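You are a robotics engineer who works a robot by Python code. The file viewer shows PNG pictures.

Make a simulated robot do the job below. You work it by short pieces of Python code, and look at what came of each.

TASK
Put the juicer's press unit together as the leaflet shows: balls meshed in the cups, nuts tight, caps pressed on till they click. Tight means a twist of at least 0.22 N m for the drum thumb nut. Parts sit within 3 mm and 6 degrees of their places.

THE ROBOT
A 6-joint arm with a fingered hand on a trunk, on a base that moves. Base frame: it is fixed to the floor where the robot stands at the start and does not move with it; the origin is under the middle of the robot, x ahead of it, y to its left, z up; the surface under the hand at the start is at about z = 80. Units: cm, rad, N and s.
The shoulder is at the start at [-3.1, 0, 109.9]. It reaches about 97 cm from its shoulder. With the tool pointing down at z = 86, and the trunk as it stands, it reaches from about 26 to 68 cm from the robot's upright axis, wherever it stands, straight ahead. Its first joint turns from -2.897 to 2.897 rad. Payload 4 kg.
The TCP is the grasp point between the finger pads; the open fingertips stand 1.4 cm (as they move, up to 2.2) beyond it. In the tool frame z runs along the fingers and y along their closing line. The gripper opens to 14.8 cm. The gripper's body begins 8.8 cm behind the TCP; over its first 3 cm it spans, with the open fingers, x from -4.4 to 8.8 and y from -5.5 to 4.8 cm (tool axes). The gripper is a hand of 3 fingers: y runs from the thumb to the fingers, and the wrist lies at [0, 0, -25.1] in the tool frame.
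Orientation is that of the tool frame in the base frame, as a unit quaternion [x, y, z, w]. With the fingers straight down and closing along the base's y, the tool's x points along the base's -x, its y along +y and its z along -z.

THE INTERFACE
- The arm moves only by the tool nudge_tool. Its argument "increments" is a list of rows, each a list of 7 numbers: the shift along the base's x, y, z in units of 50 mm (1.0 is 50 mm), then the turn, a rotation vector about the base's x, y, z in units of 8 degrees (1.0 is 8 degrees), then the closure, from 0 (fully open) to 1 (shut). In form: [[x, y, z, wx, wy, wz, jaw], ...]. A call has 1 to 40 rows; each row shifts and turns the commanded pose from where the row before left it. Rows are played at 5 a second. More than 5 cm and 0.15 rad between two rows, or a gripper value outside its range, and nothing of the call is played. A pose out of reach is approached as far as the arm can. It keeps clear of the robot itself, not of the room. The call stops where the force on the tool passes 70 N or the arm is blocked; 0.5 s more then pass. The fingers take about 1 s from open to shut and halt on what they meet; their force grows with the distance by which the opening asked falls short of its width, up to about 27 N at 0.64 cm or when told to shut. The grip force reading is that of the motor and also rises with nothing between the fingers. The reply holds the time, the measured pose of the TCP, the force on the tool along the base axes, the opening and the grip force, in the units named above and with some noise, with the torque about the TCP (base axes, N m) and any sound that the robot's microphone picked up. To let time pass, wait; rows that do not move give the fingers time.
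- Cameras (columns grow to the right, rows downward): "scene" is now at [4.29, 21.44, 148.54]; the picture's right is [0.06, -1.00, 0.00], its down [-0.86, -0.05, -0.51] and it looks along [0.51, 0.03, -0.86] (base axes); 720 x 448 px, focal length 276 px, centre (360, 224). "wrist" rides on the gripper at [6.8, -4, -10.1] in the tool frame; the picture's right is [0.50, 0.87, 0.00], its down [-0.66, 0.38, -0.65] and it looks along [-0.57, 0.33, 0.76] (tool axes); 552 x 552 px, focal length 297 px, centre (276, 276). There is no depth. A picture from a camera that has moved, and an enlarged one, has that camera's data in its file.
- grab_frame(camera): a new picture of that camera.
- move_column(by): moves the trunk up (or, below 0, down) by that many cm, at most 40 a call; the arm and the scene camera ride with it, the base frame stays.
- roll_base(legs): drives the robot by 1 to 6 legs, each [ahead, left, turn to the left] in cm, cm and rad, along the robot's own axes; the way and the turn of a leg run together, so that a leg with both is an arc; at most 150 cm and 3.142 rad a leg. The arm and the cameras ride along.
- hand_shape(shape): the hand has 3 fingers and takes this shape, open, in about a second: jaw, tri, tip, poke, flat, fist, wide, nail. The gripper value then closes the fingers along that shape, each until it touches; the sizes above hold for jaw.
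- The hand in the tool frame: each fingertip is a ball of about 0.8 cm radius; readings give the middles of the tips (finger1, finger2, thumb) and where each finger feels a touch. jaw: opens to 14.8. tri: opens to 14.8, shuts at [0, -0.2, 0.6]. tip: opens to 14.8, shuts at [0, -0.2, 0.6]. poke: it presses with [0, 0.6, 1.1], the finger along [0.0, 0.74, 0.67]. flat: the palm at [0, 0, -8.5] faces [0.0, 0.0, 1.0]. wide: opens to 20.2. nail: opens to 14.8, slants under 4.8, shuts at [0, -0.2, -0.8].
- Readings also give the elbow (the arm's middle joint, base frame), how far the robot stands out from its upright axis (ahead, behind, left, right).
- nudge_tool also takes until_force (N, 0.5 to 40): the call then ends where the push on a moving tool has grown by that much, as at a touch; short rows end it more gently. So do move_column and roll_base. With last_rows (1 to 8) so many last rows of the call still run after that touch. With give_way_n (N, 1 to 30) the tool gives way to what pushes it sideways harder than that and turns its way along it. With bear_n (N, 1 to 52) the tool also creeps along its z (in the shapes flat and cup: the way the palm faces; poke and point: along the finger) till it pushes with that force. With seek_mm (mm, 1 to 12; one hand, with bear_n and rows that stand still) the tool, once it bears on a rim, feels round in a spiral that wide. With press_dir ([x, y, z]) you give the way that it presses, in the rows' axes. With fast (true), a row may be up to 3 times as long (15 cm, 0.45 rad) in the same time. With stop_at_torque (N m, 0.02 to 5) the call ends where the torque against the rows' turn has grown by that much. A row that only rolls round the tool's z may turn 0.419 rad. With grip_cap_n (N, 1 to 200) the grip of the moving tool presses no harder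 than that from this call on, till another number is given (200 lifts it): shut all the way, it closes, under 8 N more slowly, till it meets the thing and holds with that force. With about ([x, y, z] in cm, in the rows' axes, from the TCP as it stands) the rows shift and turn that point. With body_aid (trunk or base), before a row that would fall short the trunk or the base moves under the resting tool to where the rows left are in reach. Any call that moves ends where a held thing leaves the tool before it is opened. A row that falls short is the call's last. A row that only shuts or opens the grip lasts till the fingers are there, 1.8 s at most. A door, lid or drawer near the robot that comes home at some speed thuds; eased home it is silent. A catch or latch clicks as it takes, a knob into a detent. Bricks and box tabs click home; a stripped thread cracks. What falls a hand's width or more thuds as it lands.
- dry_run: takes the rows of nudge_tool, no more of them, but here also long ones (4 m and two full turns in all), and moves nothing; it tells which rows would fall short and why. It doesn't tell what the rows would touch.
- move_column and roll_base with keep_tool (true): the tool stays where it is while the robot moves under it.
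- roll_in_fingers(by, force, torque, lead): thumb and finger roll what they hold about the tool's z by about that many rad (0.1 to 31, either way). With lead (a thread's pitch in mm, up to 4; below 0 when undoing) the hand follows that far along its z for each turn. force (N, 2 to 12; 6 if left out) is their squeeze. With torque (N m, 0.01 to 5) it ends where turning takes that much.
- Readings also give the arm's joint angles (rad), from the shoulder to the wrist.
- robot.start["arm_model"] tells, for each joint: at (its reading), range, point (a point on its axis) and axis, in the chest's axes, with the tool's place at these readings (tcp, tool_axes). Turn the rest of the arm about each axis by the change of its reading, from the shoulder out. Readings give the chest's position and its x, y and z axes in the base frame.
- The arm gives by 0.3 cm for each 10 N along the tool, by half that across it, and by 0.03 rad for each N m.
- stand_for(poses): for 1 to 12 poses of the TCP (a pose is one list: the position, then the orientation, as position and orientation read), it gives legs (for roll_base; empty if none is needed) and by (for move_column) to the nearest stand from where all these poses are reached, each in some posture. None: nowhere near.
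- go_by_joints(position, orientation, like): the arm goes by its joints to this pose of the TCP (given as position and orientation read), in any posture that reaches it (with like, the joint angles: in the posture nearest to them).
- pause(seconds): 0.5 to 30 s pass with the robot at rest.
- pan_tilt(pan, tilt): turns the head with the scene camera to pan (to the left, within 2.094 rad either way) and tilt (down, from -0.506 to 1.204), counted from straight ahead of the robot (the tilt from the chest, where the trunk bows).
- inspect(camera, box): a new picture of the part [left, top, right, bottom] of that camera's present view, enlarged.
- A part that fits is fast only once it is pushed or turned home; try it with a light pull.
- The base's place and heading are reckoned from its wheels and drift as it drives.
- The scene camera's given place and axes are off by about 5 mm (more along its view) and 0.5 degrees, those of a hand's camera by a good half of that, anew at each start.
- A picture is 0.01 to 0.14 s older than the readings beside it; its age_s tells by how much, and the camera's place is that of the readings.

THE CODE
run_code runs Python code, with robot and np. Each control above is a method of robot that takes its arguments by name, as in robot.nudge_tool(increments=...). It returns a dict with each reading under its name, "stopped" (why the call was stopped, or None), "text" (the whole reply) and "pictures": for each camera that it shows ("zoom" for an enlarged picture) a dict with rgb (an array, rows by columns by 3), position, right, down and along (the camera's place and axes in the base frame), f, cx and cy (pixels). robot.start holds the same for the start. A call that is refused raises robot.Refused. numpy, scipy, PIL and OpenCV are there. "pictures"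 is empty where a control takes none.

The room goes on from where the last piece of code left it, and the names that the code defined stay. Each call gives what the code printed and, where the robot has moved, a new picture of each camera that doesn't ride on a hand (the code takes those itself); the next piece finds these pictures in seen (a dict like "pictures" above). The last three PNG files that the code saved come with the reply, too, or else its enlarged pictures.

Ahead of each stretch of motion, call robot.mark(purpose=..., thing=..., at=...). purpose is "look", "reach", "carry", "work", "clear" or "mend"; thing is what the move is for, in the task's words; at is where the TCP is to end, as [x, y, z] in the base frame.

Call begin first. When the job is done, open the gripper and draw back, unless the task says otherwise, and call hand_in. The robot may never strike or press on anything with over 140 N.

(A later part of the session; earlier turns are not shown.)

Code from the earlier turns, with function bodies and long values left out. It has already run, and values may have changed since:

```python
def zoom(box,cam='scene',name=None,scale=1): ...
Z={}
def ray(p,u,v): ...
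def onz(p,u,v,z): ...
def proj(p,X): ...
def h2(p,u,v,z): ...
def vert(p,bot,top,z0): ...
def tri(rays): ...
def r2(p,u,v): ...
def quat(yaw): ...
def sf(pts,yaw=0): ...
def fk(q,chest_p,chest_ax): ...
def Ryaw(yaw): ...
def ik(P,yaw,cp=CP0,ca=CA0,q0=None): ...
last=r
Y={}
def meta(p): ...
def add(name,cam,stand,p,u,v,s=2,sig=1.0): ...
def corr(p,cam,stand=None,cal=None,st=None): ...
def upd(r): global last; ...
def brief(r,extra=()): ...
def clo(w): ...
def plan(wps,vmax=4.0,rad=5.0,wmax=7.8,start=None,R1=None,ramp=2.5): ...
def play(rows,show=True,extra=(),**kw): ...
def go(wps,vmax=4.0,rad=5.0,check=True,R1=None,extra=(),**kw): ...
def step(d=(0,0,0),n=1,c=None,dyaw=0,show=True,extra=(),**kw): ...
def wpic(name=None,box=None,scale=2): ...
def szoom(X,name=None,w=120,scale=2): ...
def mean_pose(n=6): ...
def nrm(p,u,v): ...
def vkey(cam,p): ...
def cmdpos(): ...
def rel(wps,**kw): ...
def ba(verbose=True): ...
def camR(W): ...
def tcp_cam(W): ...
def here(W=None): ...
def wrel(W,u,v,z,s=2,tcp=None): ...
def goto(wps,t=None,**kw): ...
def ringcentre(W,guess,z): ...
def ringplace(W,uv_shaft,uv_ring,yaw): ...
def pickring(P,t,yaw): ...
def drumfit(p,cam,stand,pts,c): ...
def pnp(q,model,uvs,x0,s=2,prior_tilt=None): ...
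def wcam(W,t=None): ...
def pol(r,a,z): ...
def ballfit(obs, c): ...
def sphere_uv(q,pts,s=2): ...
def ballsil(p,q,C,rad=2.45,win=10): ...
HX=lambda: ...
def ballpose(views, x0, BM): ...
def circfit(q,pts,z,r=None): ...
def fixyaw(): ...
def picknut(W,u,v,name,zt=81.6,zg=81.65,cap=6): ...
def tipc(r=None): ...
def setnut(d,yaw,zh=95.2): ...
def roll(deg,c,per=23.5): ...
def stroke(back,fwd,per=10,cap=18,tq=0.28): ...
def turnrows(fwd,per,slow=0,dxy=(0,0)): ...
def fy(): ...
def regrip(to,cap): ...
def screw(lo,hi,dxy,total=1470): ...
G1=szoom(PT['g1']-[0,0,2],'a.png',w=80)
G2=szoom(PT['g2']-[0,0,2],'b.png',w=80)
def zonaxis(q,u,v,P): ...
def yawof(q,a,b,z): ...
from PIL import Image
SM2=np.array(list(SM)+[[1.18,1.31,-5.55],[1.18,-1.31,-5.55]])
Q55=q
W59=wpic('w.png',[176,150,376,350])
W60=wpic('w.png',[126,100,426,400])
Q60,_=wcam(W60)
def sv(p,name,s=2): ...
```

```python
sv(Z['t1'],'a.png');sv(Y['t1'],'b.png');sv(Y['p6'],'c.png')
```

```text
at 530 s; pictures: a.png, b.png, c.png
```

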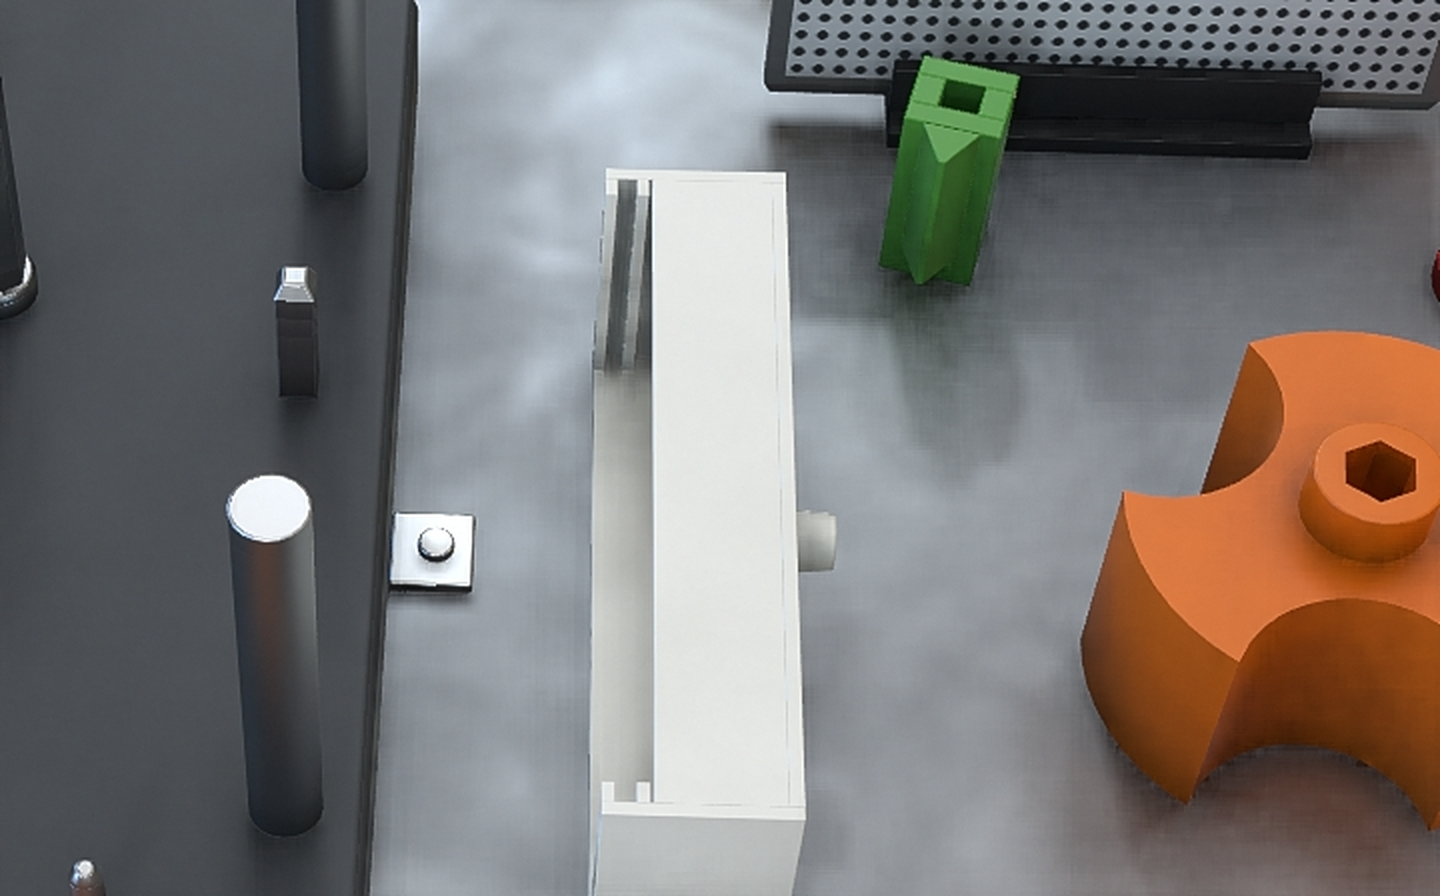

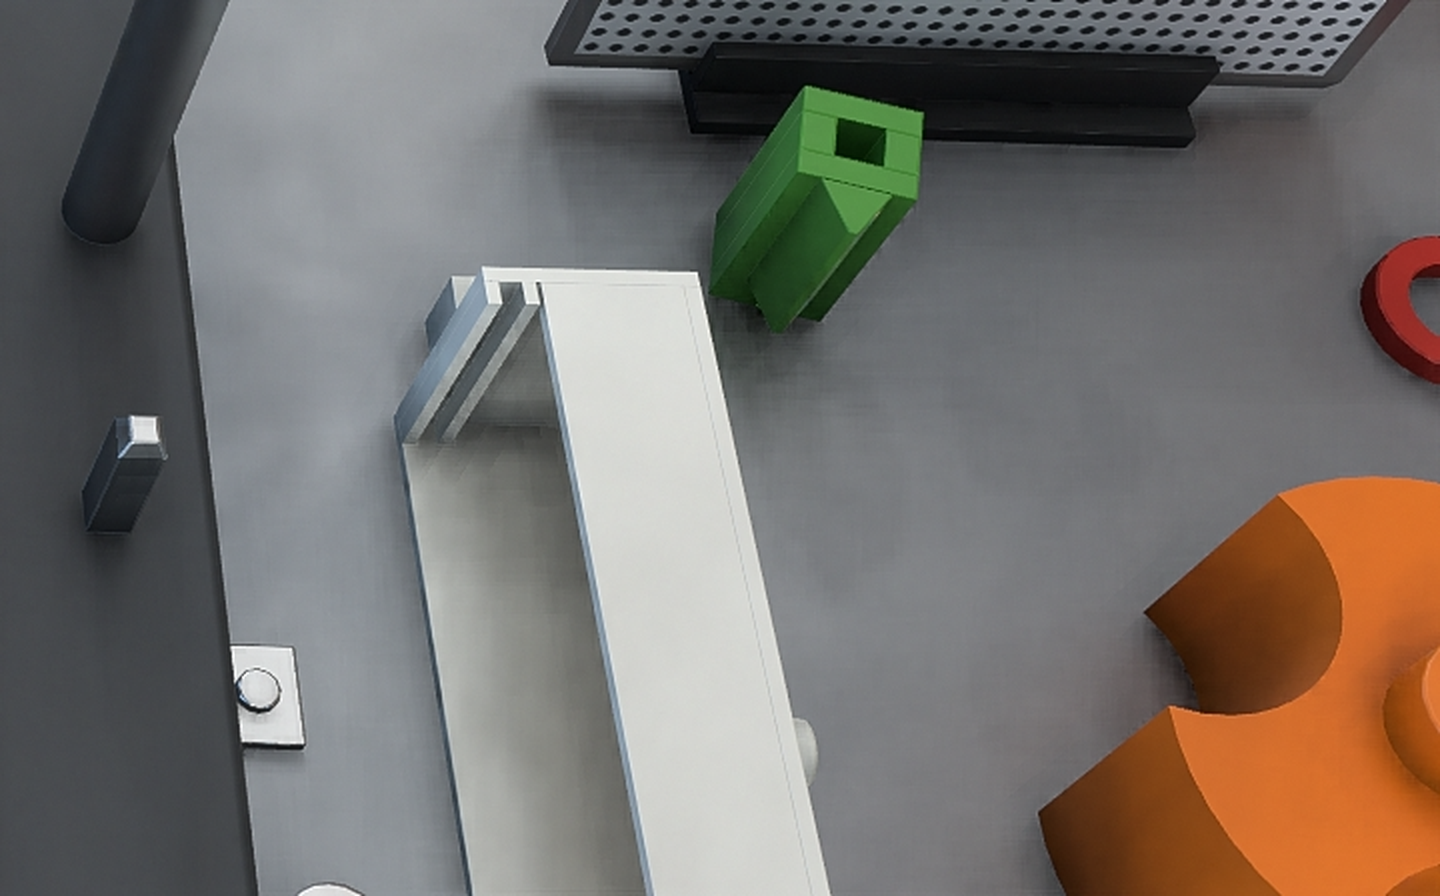

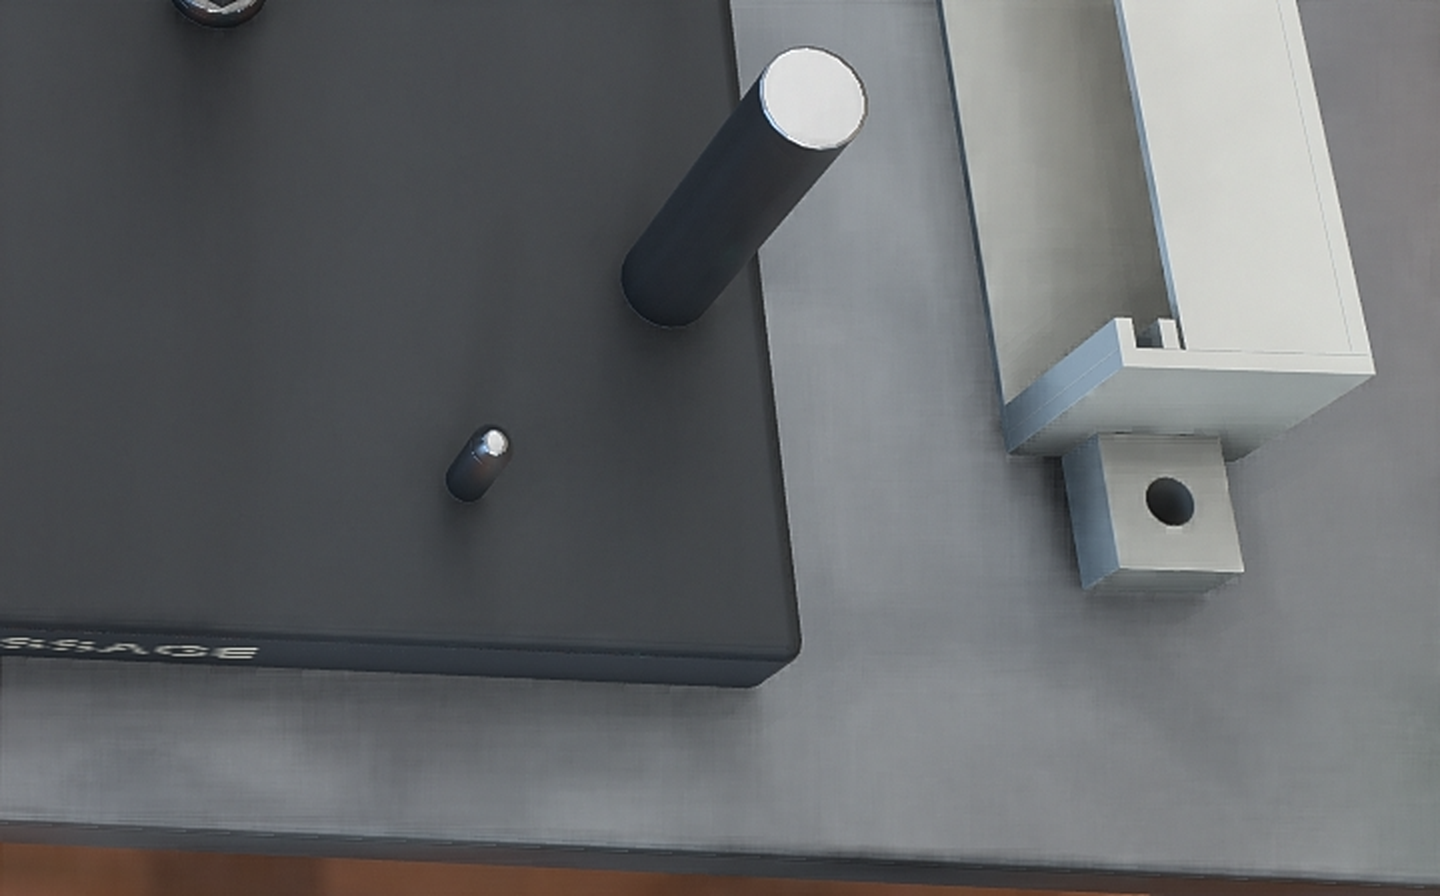

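```python
qa=corr(meta(Z['t1']),'s',0);qb=corr(meta(Y['t1']),'s',1);qc=corr(meta(Y['p6']),'s',1);qg=corr(meta(G1),'s',3);qg2=corr(meta(G2),'s',3)
T={}
T['topRearOpen']=tri([r2(qa,607,169),r2(qb,483,266),r2(qg,263,558),r2(Q55,765,721)])
T['topRearSpout']=tri([r2(qa,786,173),r2(qb,697,272),r2(qg,579,565),r2(Q55,744,863)])
T['topFrontOpen']=tri([r2(qa,602,813),r2(qc,1124,366)])
T['topFrontSpout']=tri([r2(qa,805,820),r2(qc,1375,374),r2(qg2,246,33)])
T['slotRear_out']=tri([r2(qa,618,180),r2(qb,500,283),r2(qg,291,578)])
T['slotRear_in']=tri([r2(qa,637,181),r2(qb,522,283),r2(qg,323,579)])
T['roofRear']=tri([r2(qa,652,181),r2(qb,542,283),r2(qg,352,579)])
T['railRear']=tri([r2(qa,617,194),r2(qb,502,303),r2(qg,296,608)])
T['roofFront']=tri([r2(qa,654,802),r2(qc,1184,349)])
T['earRearOpen']=tri([r2(qb,453,277),r2(qg,184,593),r2(Q55,835,615)])
for k,v in T.items(): print(k,v)
print('rear hole',h2(Q55,777,653,81.95),'ear corners',h2(Q55,835,615,81.95),h2(Q55,823,686,81.95))
print('front hole',h2(qc,1170,501,81.95),[h2(qc,u,v,81.95) for u,v in ((1099,434),(1219,437),(1243,572),(1120,568))])
print('hole dia',h2(qc,1146,497,81.95)-h2(qc,1194,505,81.95),'pin dia',h2(qc,447,480,83.6)-h2(qc,489,490,83.6))
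print('floor',h2(qc,1009,454,79.95),h2(qc,1083,589,79.95))
print('spout',[h2(qa,u,v,82.7) for u,v in ((835,514),(835,570))])
print('plate corner',h2(qc,800,652,83.4))
hand=robot.start['text'] if 'text' in robot.start else ''
print(last['fingertips'])
```

```text
topRearOpen (array([65.56, 20.95, 87.02]), [0.07, 0.05, 0.07, 0.06])
topRearSpout (array([65.7 , 16.37, 87.  ]), [0.05, 0.05, 0.03, 0.04])
topFrontOpen (array([45.74, 20.32, 86.84]), [0.03, 0.03])
topFrontSpout (array([45.88, 15.75, 86.82]), [0.01, 0.02, 0.01])
slotRear_out (array([65.31, 20.6 , 86.86]), [0.01, 0.03, 0.03])
slotRear_in (array([65.36, 20.11, 86.81]), [0.01, 0.02, 0.03])
roofRear (array([65.34, 19.72, 86.87]), [0.02, 0.01, 0.03])
railRear (array([64.81, 20.61, 86.85]), [0.01, 0.02, 0.01])
roofFront (array([46.14, 19.16, 86.81]), [0.03, 0.03])
earRearOpen (array([68.04, 20.02, 82.44]), [0.02, 0.03, 0.02])
rear hole [66.97 18.37 81.95] ear corners [68.22 19.61 81.95] [68.34 17.25 81.95]
front hole [44.51 17.99 81.95] [array([45.72, 19.18, 81.95]), array([45.81, 16.84, 81.95]), array([43.26, 16.79, 81.95]), array([43.19, 19.14, 81.95])]
hole dia [0.1  0.91 0.  ] pin dia [0.14 0.79 0.  ]
floor [45.73 20.31 79.95] [43.18 19.19 79.95]
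spout [array([58.15, 14.6 , 82.7 ]), array([56.35, 14.6 , 82.7 ])]
plate corner [40.98 25.83 83.4 ]
[[2.2, 1.23, 0.68], [-2.17, 1.17, 0.7], [0.02, -2.5, 0.57]]
at 530 s; pictures: none, as the robot has not moved
```

```python
robot.mark(purpose='reach',thing='juice tray',at=[55.7,18.6,86.9])
goto([((60.3,57,98),58,None),((56,27,98),8,clo(7.2)),((55.71,18.6,95),1.8,clo(7.2)),((55.71,18.6,89.8),1.8,None)])
W61=wpic('w.png');Q61,t=wcam(W61);print(t)
S61=szoom((55.7,18.3,85),'s.png',w=170)
```

```text
t 532.9 p [55.73, 18.55, 89.61] yaw 1.9 tilt [ 0.   -0.23] F [-0.3, -0.2, 0.0] T [-0.02, -0.01, 0.02] w 7.07 gf 0.1  
    joints allow a turn about the tool's z of: [4.887, -1.047]
[55.78 18.58 89.61]
at 533 s; pictures: scene, w.png, s.png
```

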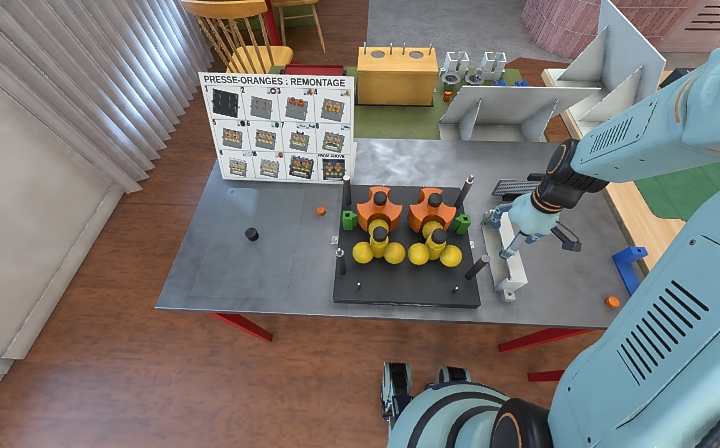

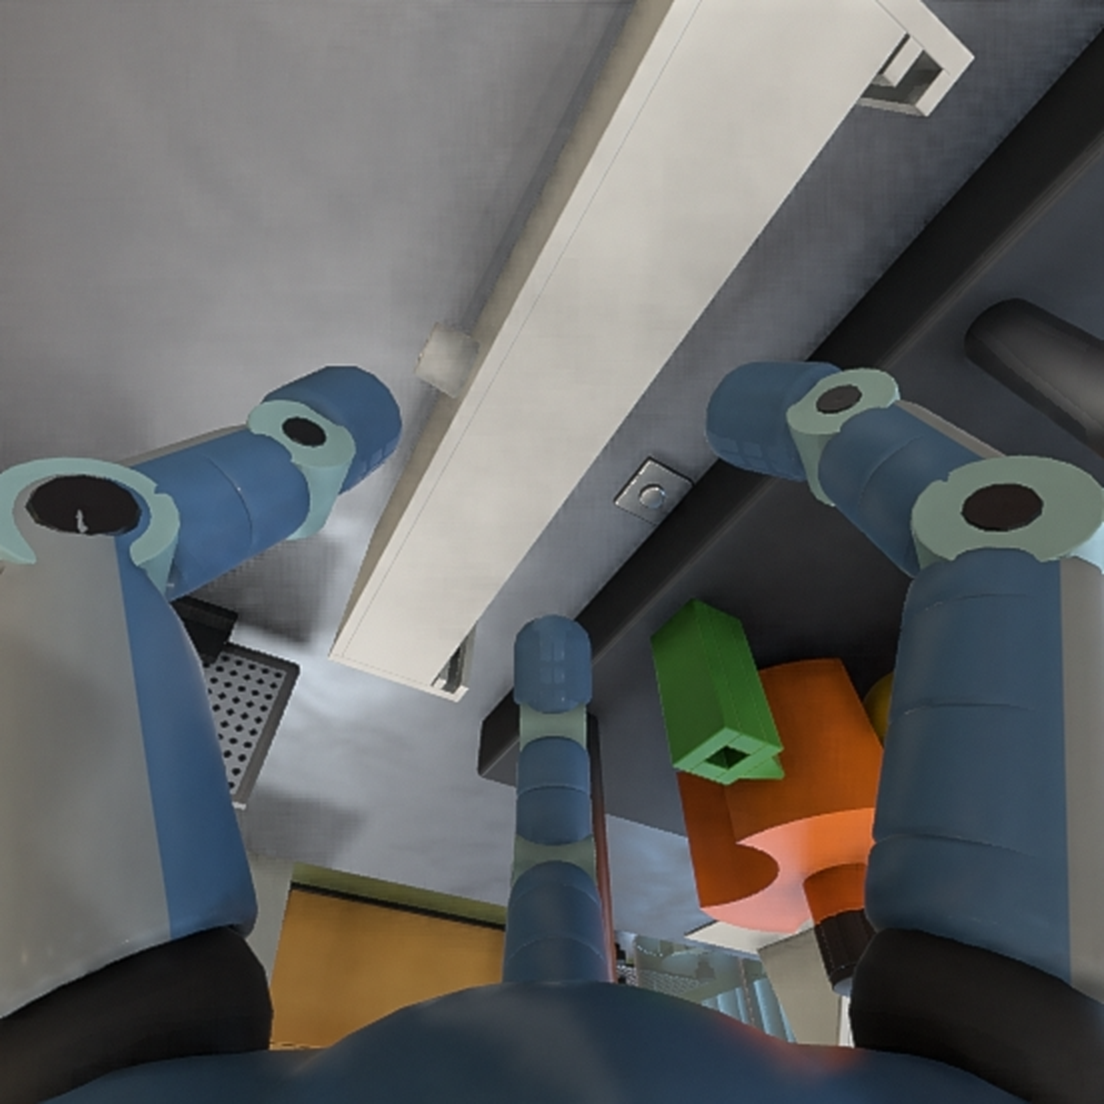

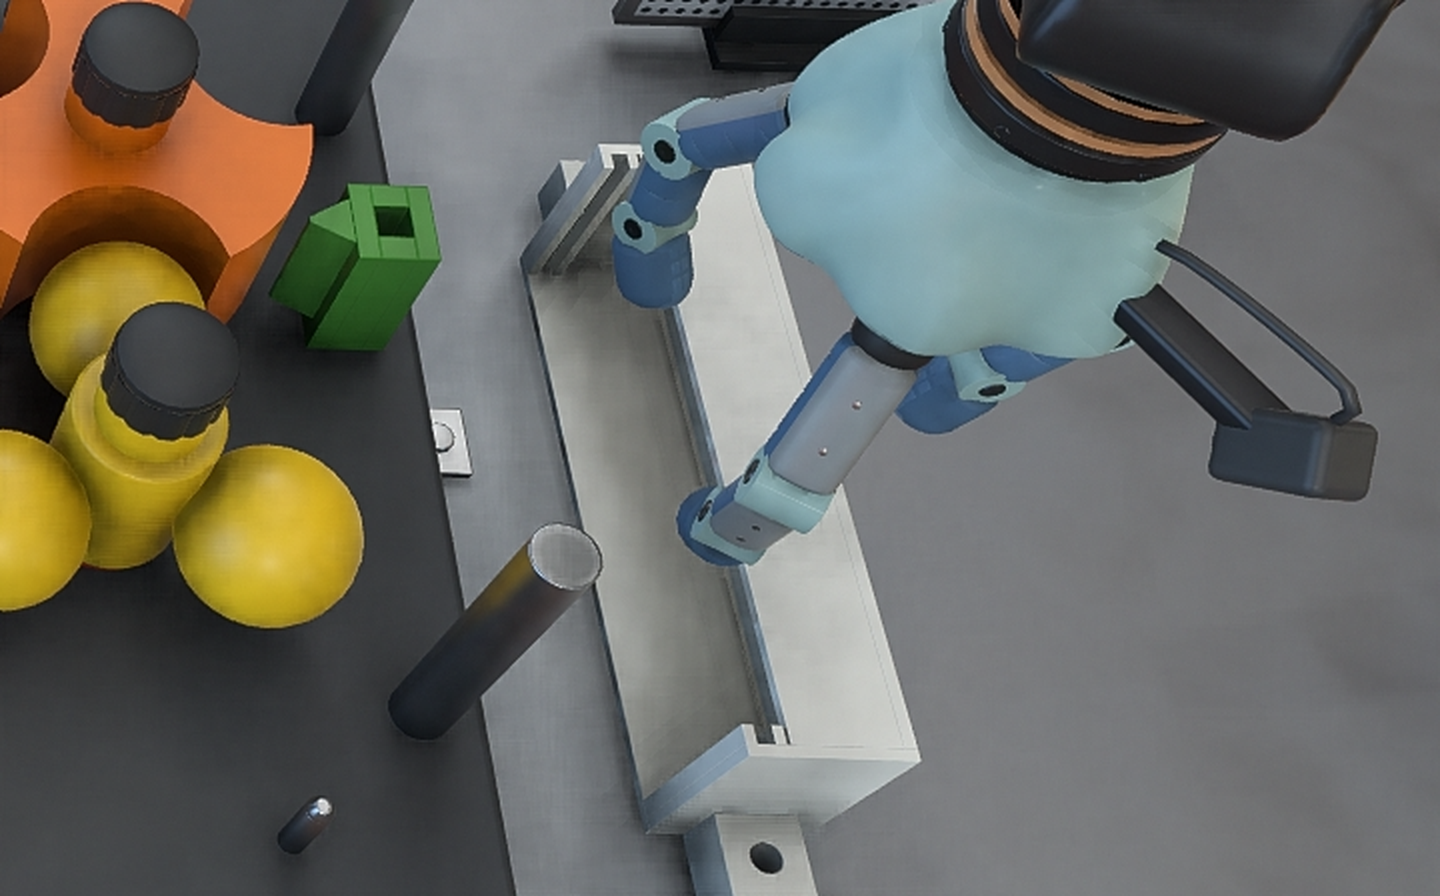

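```python
TM=np.array([[9.9,2.285,0],[9.9,-2.285,0],[-9.9,2.285,0],[-9.9,-2.285,0],[9.62,1.115,0],[-9.62,1.115,0]])
P,R=pnp(Q61,TM[[0,1,2,4,5]],[(458,701),(328,657),(974,57),(432,683),(908,32)],[55.7,18.3,86.85,0,0,0.03],prior_tilt=0.002)
print([h2(Q61,u,v,P[2]) for u,v in ((858,101),(600,452),(670,0),(500,335))])
B1=szoom((51,-13,83),'a.png',w=110)
B2=szoom((44,43,85),'b.png',w=125)
B3=szoom((72.3,43.7,86),'c.png',w=100)
```

```text
pnp pos [55.86 18.37 86.91] axis lean [ 0.04 -0.01] yaw 1.59 rms 0.66
[array([47.24, 19.25, 86.91]), array([55.04, 19.44, 86.91]), array([47.94, 15.79, 86.91]), array([53.84, 16.05, 86.91])]
at 533 s; pictures: a.png, b.png, c.png
```

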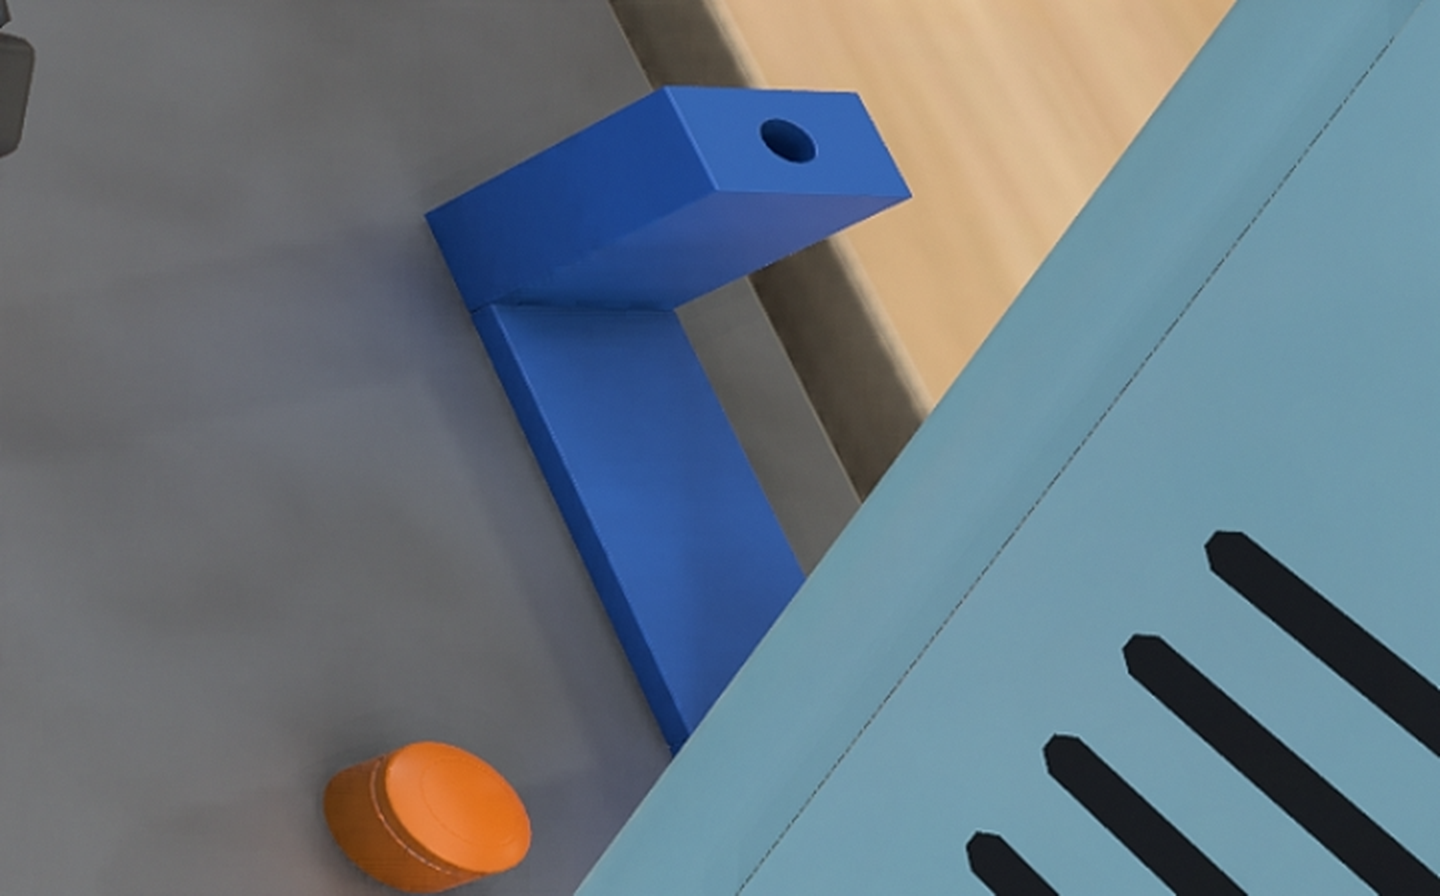

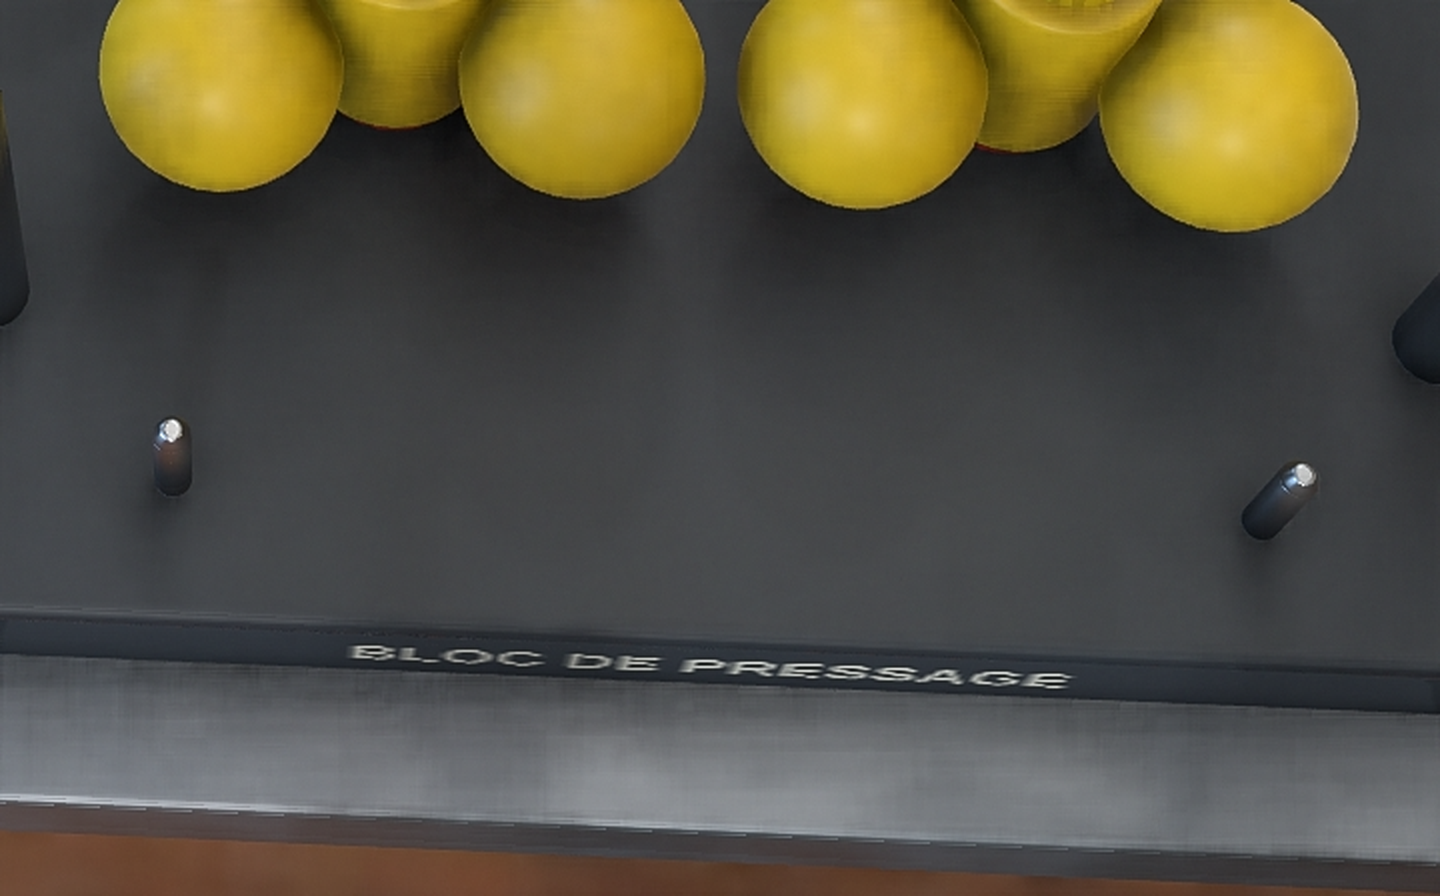

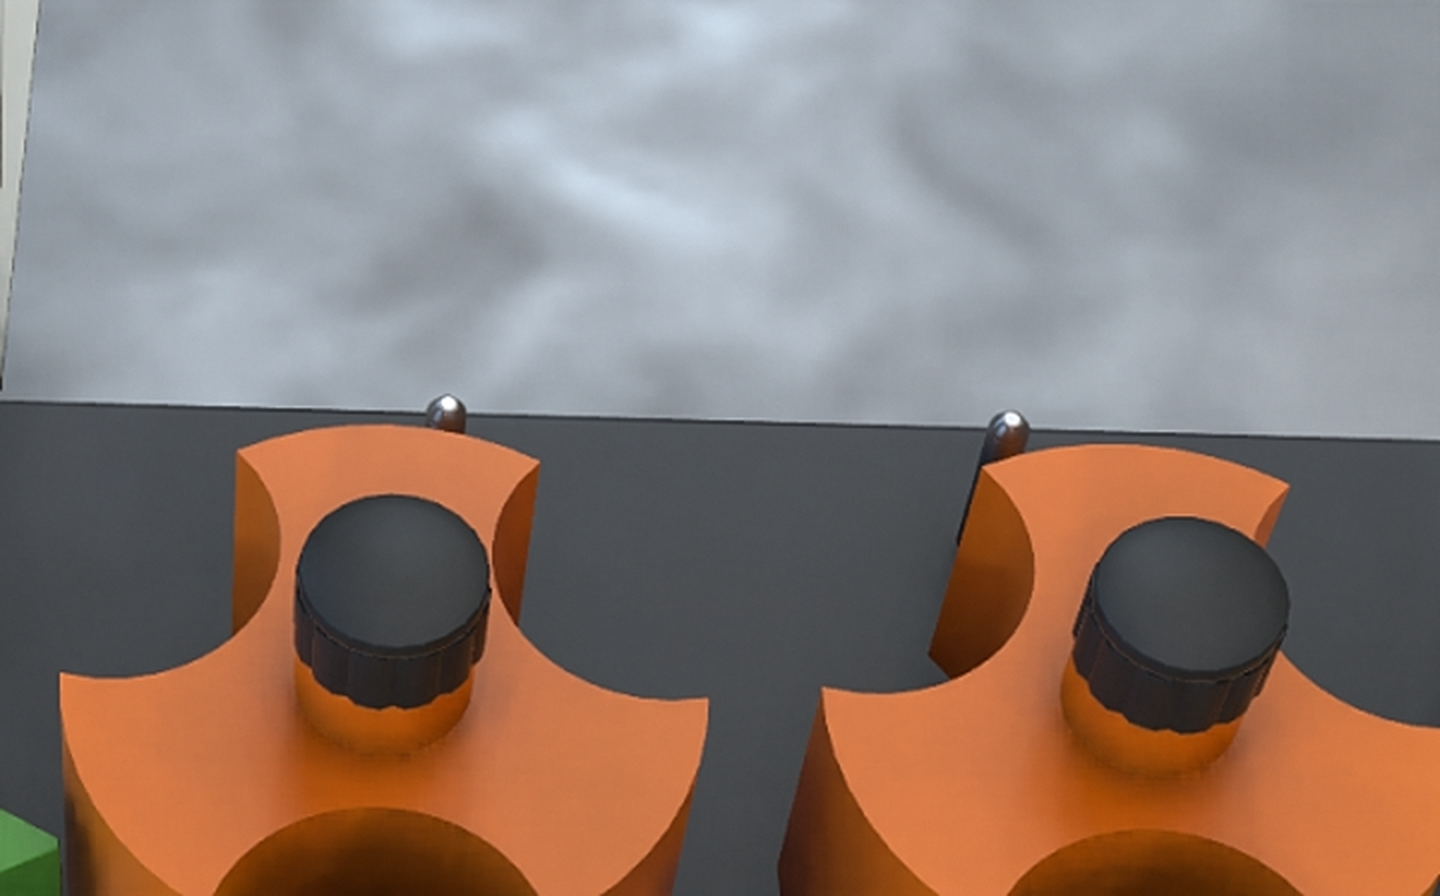

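```python
t=here(W61)
goto([((55.82,18.61,88.3),1.7,clo(6.8)),((55.82,18.61,86.93),1.7,None)],t=t,vmax=2.5)
r=step(n=3,c=1.0,grip_cap_n=8,extra=('fingertips',))
W62=wpic('w.png');Q62,t=wcam(W62);print(t)
S62=szoom((55.7,18.3,85),'s.png',w=170)
```

```text
t 533.9 p [55.91, 18.56, 87.21] yaw 1.7 tilt [-0.12  0.23] F [0.1, -1.1, -0.3] T [-0.02, 0.0, 0.01] w 6.75 gf 0.0  
    joints allow a turn about the tool's z of: [4.887, -1.047]
t 535.8 p [55.91, 18.54, 87.22] yaw 1.7 tilt [-0.12  0.23] F [-0.2, 0.0, 0.0] T [-0.06, 0.02, -0.01] w 3.48 gf 0.0  
    mean force: [0.13, -0.12, -0.02]
    fingertips: [[1.41, 0.94, 0.72], [-1.54, 0.95, 0.59], [-0.04, -3.65, 0.7]]
    touch: [[1.52, 0.42, 0.19], [-1.7, 0.39, 0.19], [-0.06, -3.03, 0.65]]
    joints allow a turn about the tool's z of: [4.887, -1.047]
[55.87 18.62 87.1 ]
at 536 s; pictures: scene, w.png, s.png
```

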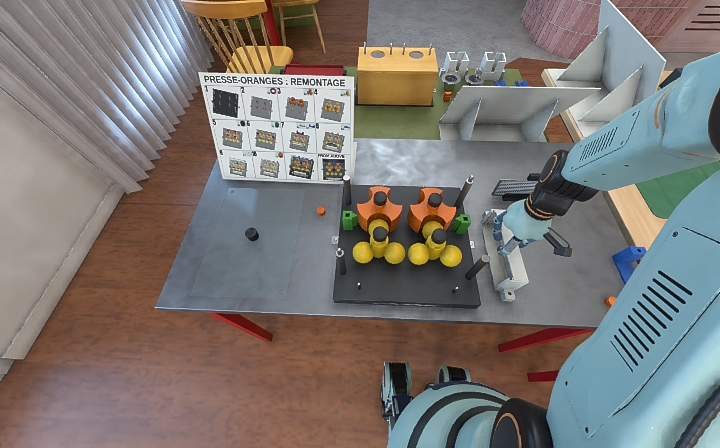

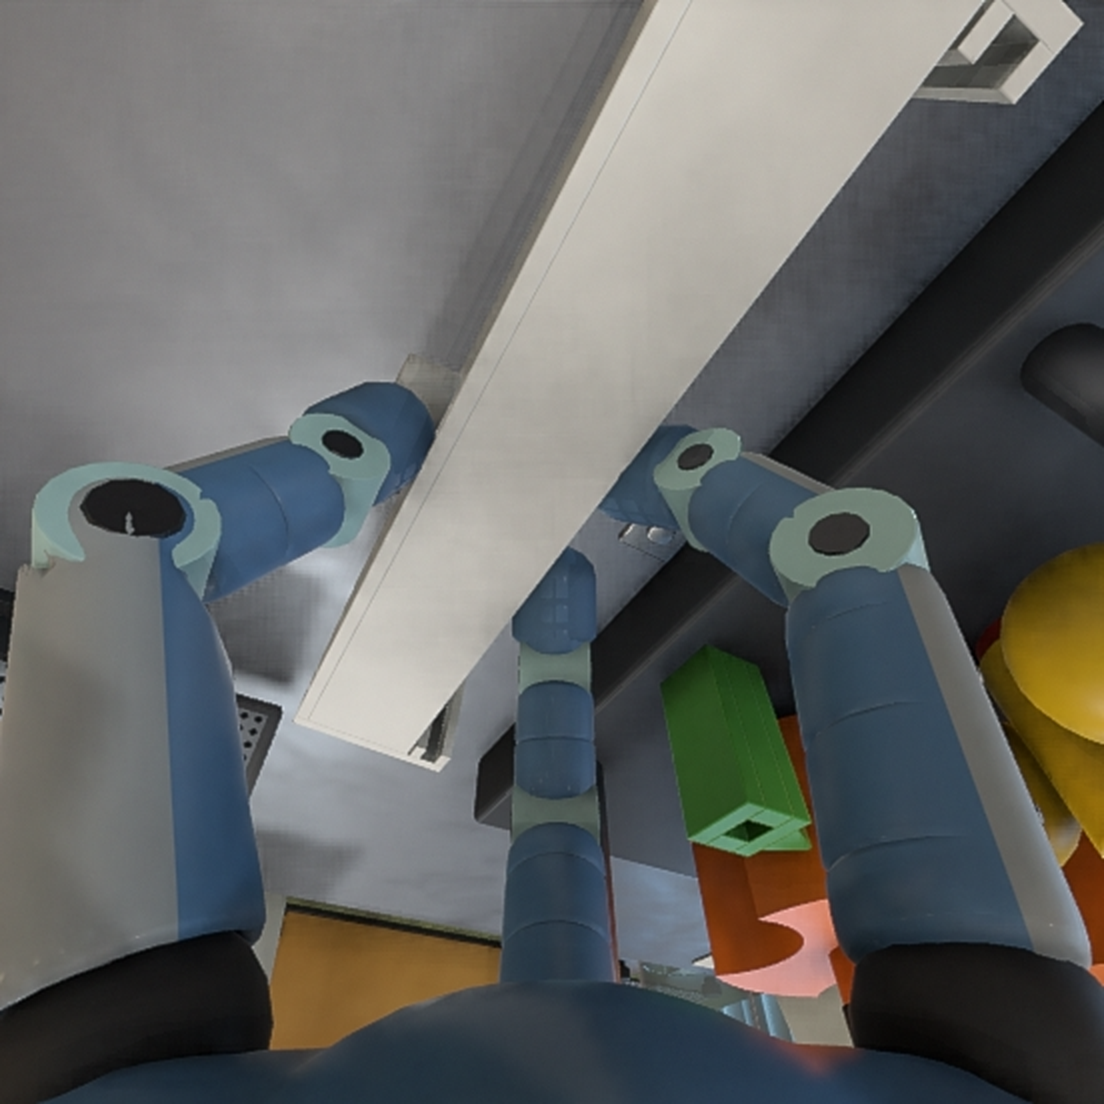

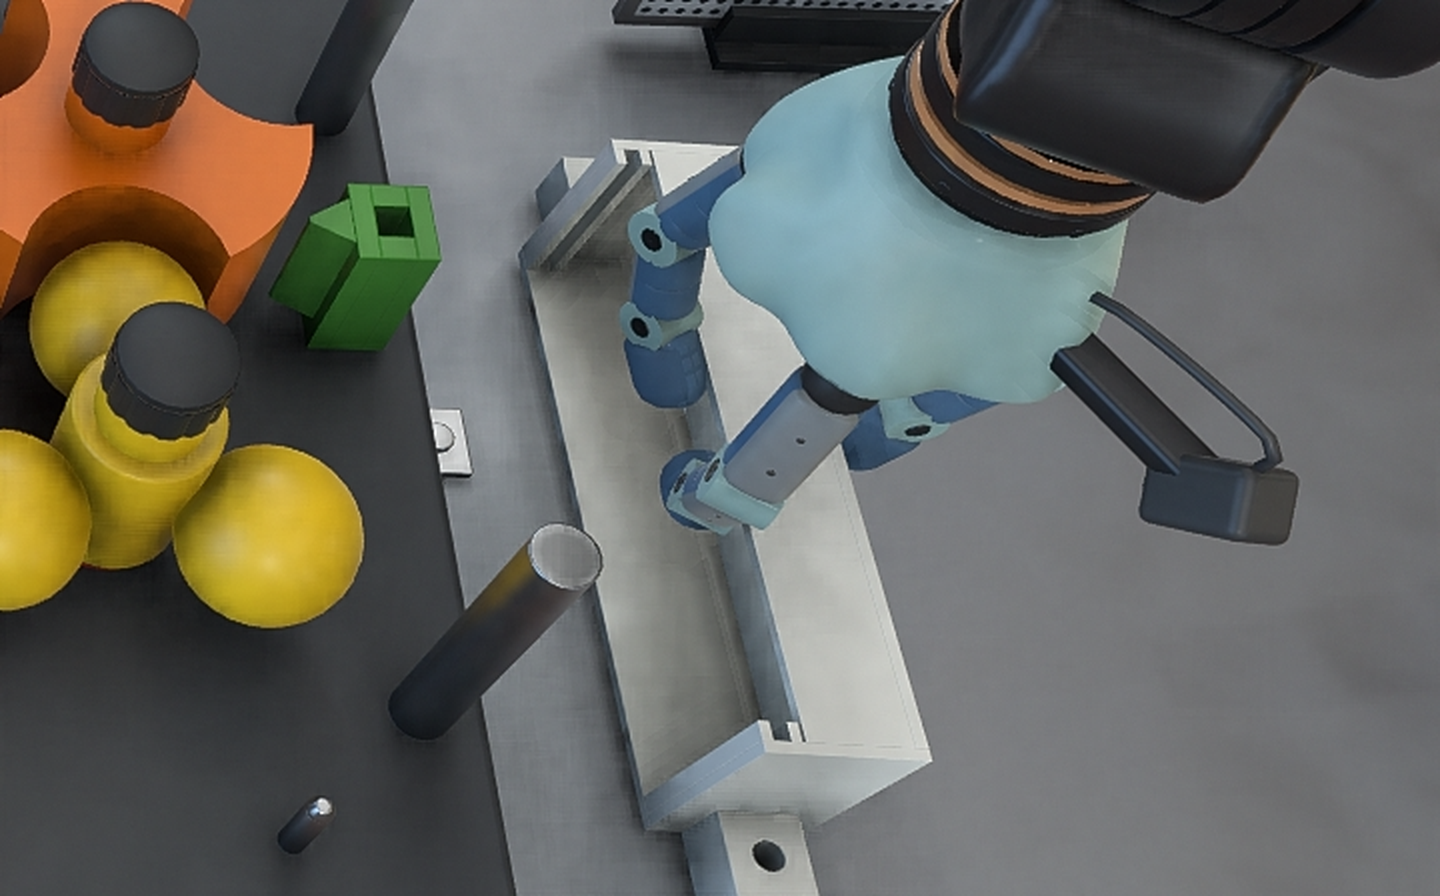

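```python
P,R=pnp(Q62,TM[[0,1,2,4,5]],[(440,772),(295,721),(1083,21),(408,752),(988,-3)],[55.7,18.3,86.85,0,0,0.03])
qs=corr(meta(S62),'s')
TM2=np.vstack([TM,[[-9.9,2.285,-6.9],[9.9,2.285,-6.9]]])
P,R=pnp(qs,TM2[[0,2,3,6,7]],[(611,139),(766,751),(932,761),(647,830),(519,257)],[55.7,18.3,86.85,0,0,0.03])
qs=corr(meta(S61),'s')
P,R=pnp(qs,TM2[[0,2,3,6,7]],[(599,144),(750,755),(920,761),(647,833),(520,260)],[55.7,18.3,86.85,0,0,0.03])
r=upd(robot.pause(seconds=0.5));brief(r,('fingertips',))
```

```text
pnp pos [56.15 17.87 87.3 ] axis lean [ 2.58 -4.78] yaw 2.98 rms 1.62
pnp pos [55.55 18.28 87.44] axis lean [ 0.48 -3.1 ] yaw 1.57 rms 0.51
pnp pos [55.59 18.51 87.18] axis lean [0.05 0.36] yaw 1.64 rms 0.46
t 536.3 p [55.91, 18.54, 87.22] yaw 1.7 tilt [-0.12  0.23] F [0.6, -0.1, 0.0] T [-0.01, 0.0, 0.0] w 2.82 gf 0.0  
    mean force: [-0.39, -0.55, 0.04]
    fingertips: [[0.85, 0.67, 0.8], [-1.03, 0.66, 0.7], [-0.02, -3.77, 0.75]]
    touch: [[1.1, 0.21, 0.15], [-1.3, 0.12, 0.11], [0.04, -3.1, 0.6]]
at 536 s; pictures: scene
```

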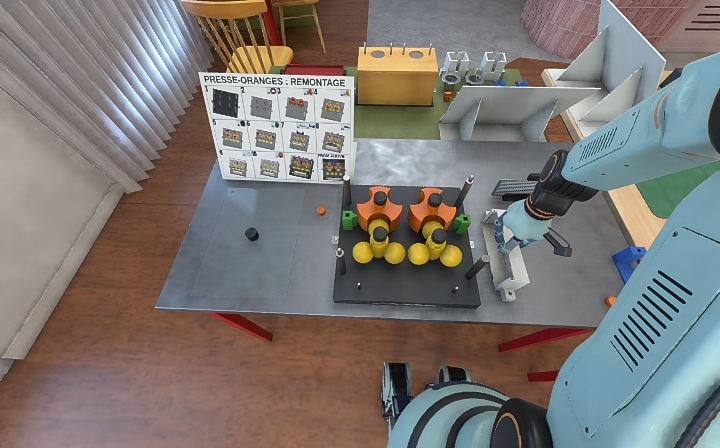

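```python
W63=wpic('w.png');Q63,t=wcam(W63);print(t)
S63=szoom((55.7,18.3,85),'s.png',w=170)
print(last['text'])
```

```text
[55.87 18.62 87.11]
time_s: 536.3
position: [55.91, 18.54, 87.22]
orientation: [-0.015, 1.0, 0.002, -0.001]
contact_force: [0.6, -0.1, 0.0]
mean force: [-0.39, -0.55, 0.04]
wrist_torque: [-0.01, 0.0, 0.0]
grip_width: 2.82
grip_force: 0.0
shape: tip
fingertips: [[0.85, 0.67, 0.8], [-1.03, 0.66, 0.7], [-0.02, -3.77, 0.75]]
touch: [[1.1, 0.21, 0.15], [-1.3, 0.12, 0.11], [0.04, -3.1, 0.6]]
joint angles: [0.291, 0.375, 0.0, 2.112, 0.094, 0.511, -1.977]
elbow: [37.11, 25.53, 140.71]
trunk travel left (down, up): [-25.1, 6.6]
robot x, y, heading: [18.81, 30.46, -0.007]
stands out: [43.1, 29.2, 33.3, 26.0]
chest position: [12.65, 30.69, 110.41]
chest axes: [[0.9882, -0.0071, -0.1533], [0.0072, 1.0, 0.0], [0.1533, -0.0011, 0.9882]]
head pan, tilt: [0.065, 1.035]
at 536 s; pictures: scene, w.png, s.png
```

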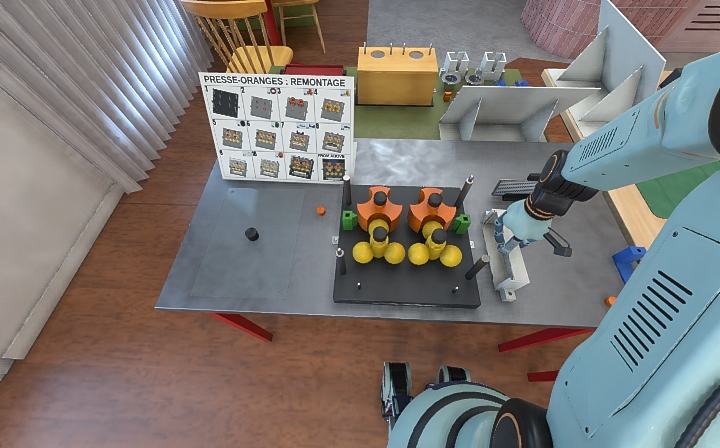

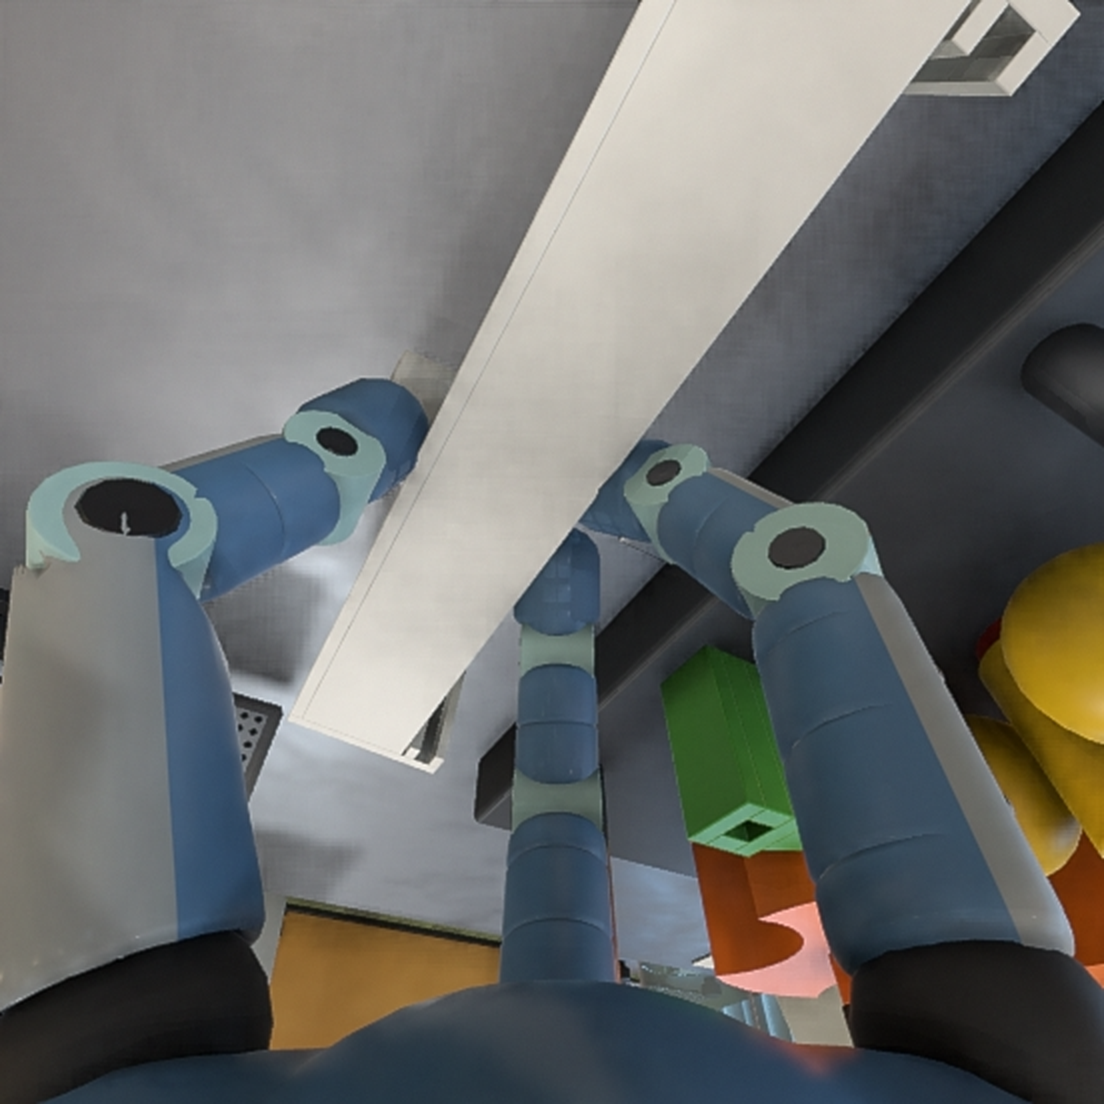

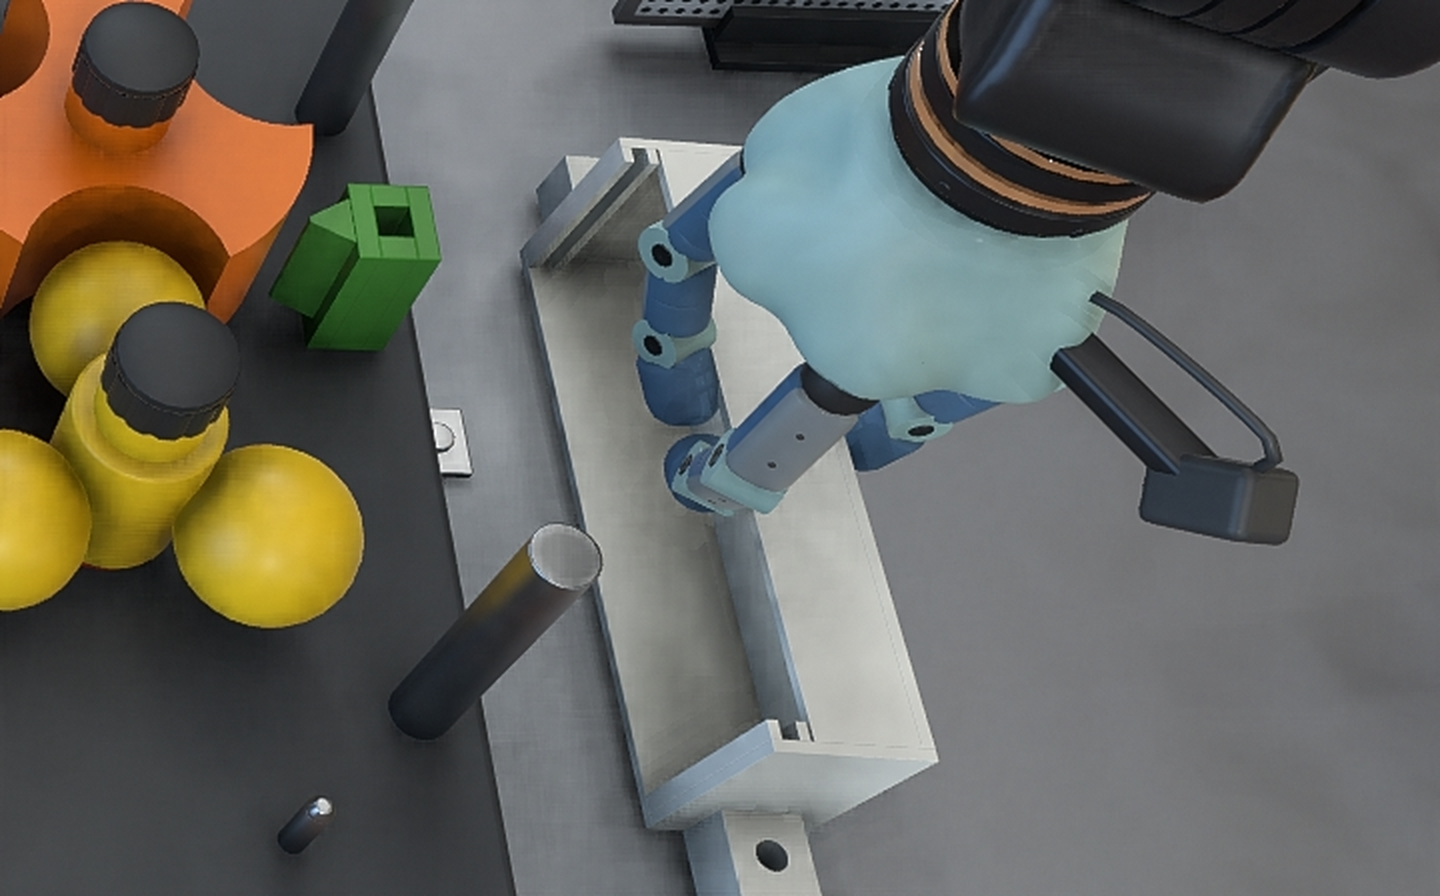

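```python
r=upd(robot.pause(seconds=1.0));brief(r,('fingertips',))
W64=wpic('w.png');Q64,t=wcam(W64);print(t)
S64=szoom((55.7,18.3,85),'s.png',w=170)
```

```text
t 537.3 p [55.92, 18.55, 87.17] yaw 1.7 tilt [-0.12  0.23] F [0.4, -0.2, 0.8] T [0.02, 0.0, 0.02] w 2.57 gf 8.5  
    mean force: [-0.31, 0.03, 0.18]
    fingertips: [[0.48, 0.12, 0.38], [-0.67, 0.2, 0.49], [0.02, -3.27, 0.44]]
    touch: [[1.81, 0.34, -0.99], [-2.15, 0.45, -0.94], [-0.03, -2.92, 0.2]]
[55.88 18.62 87.05]
at 537 s; pictures: scene, w.png, s.png
```

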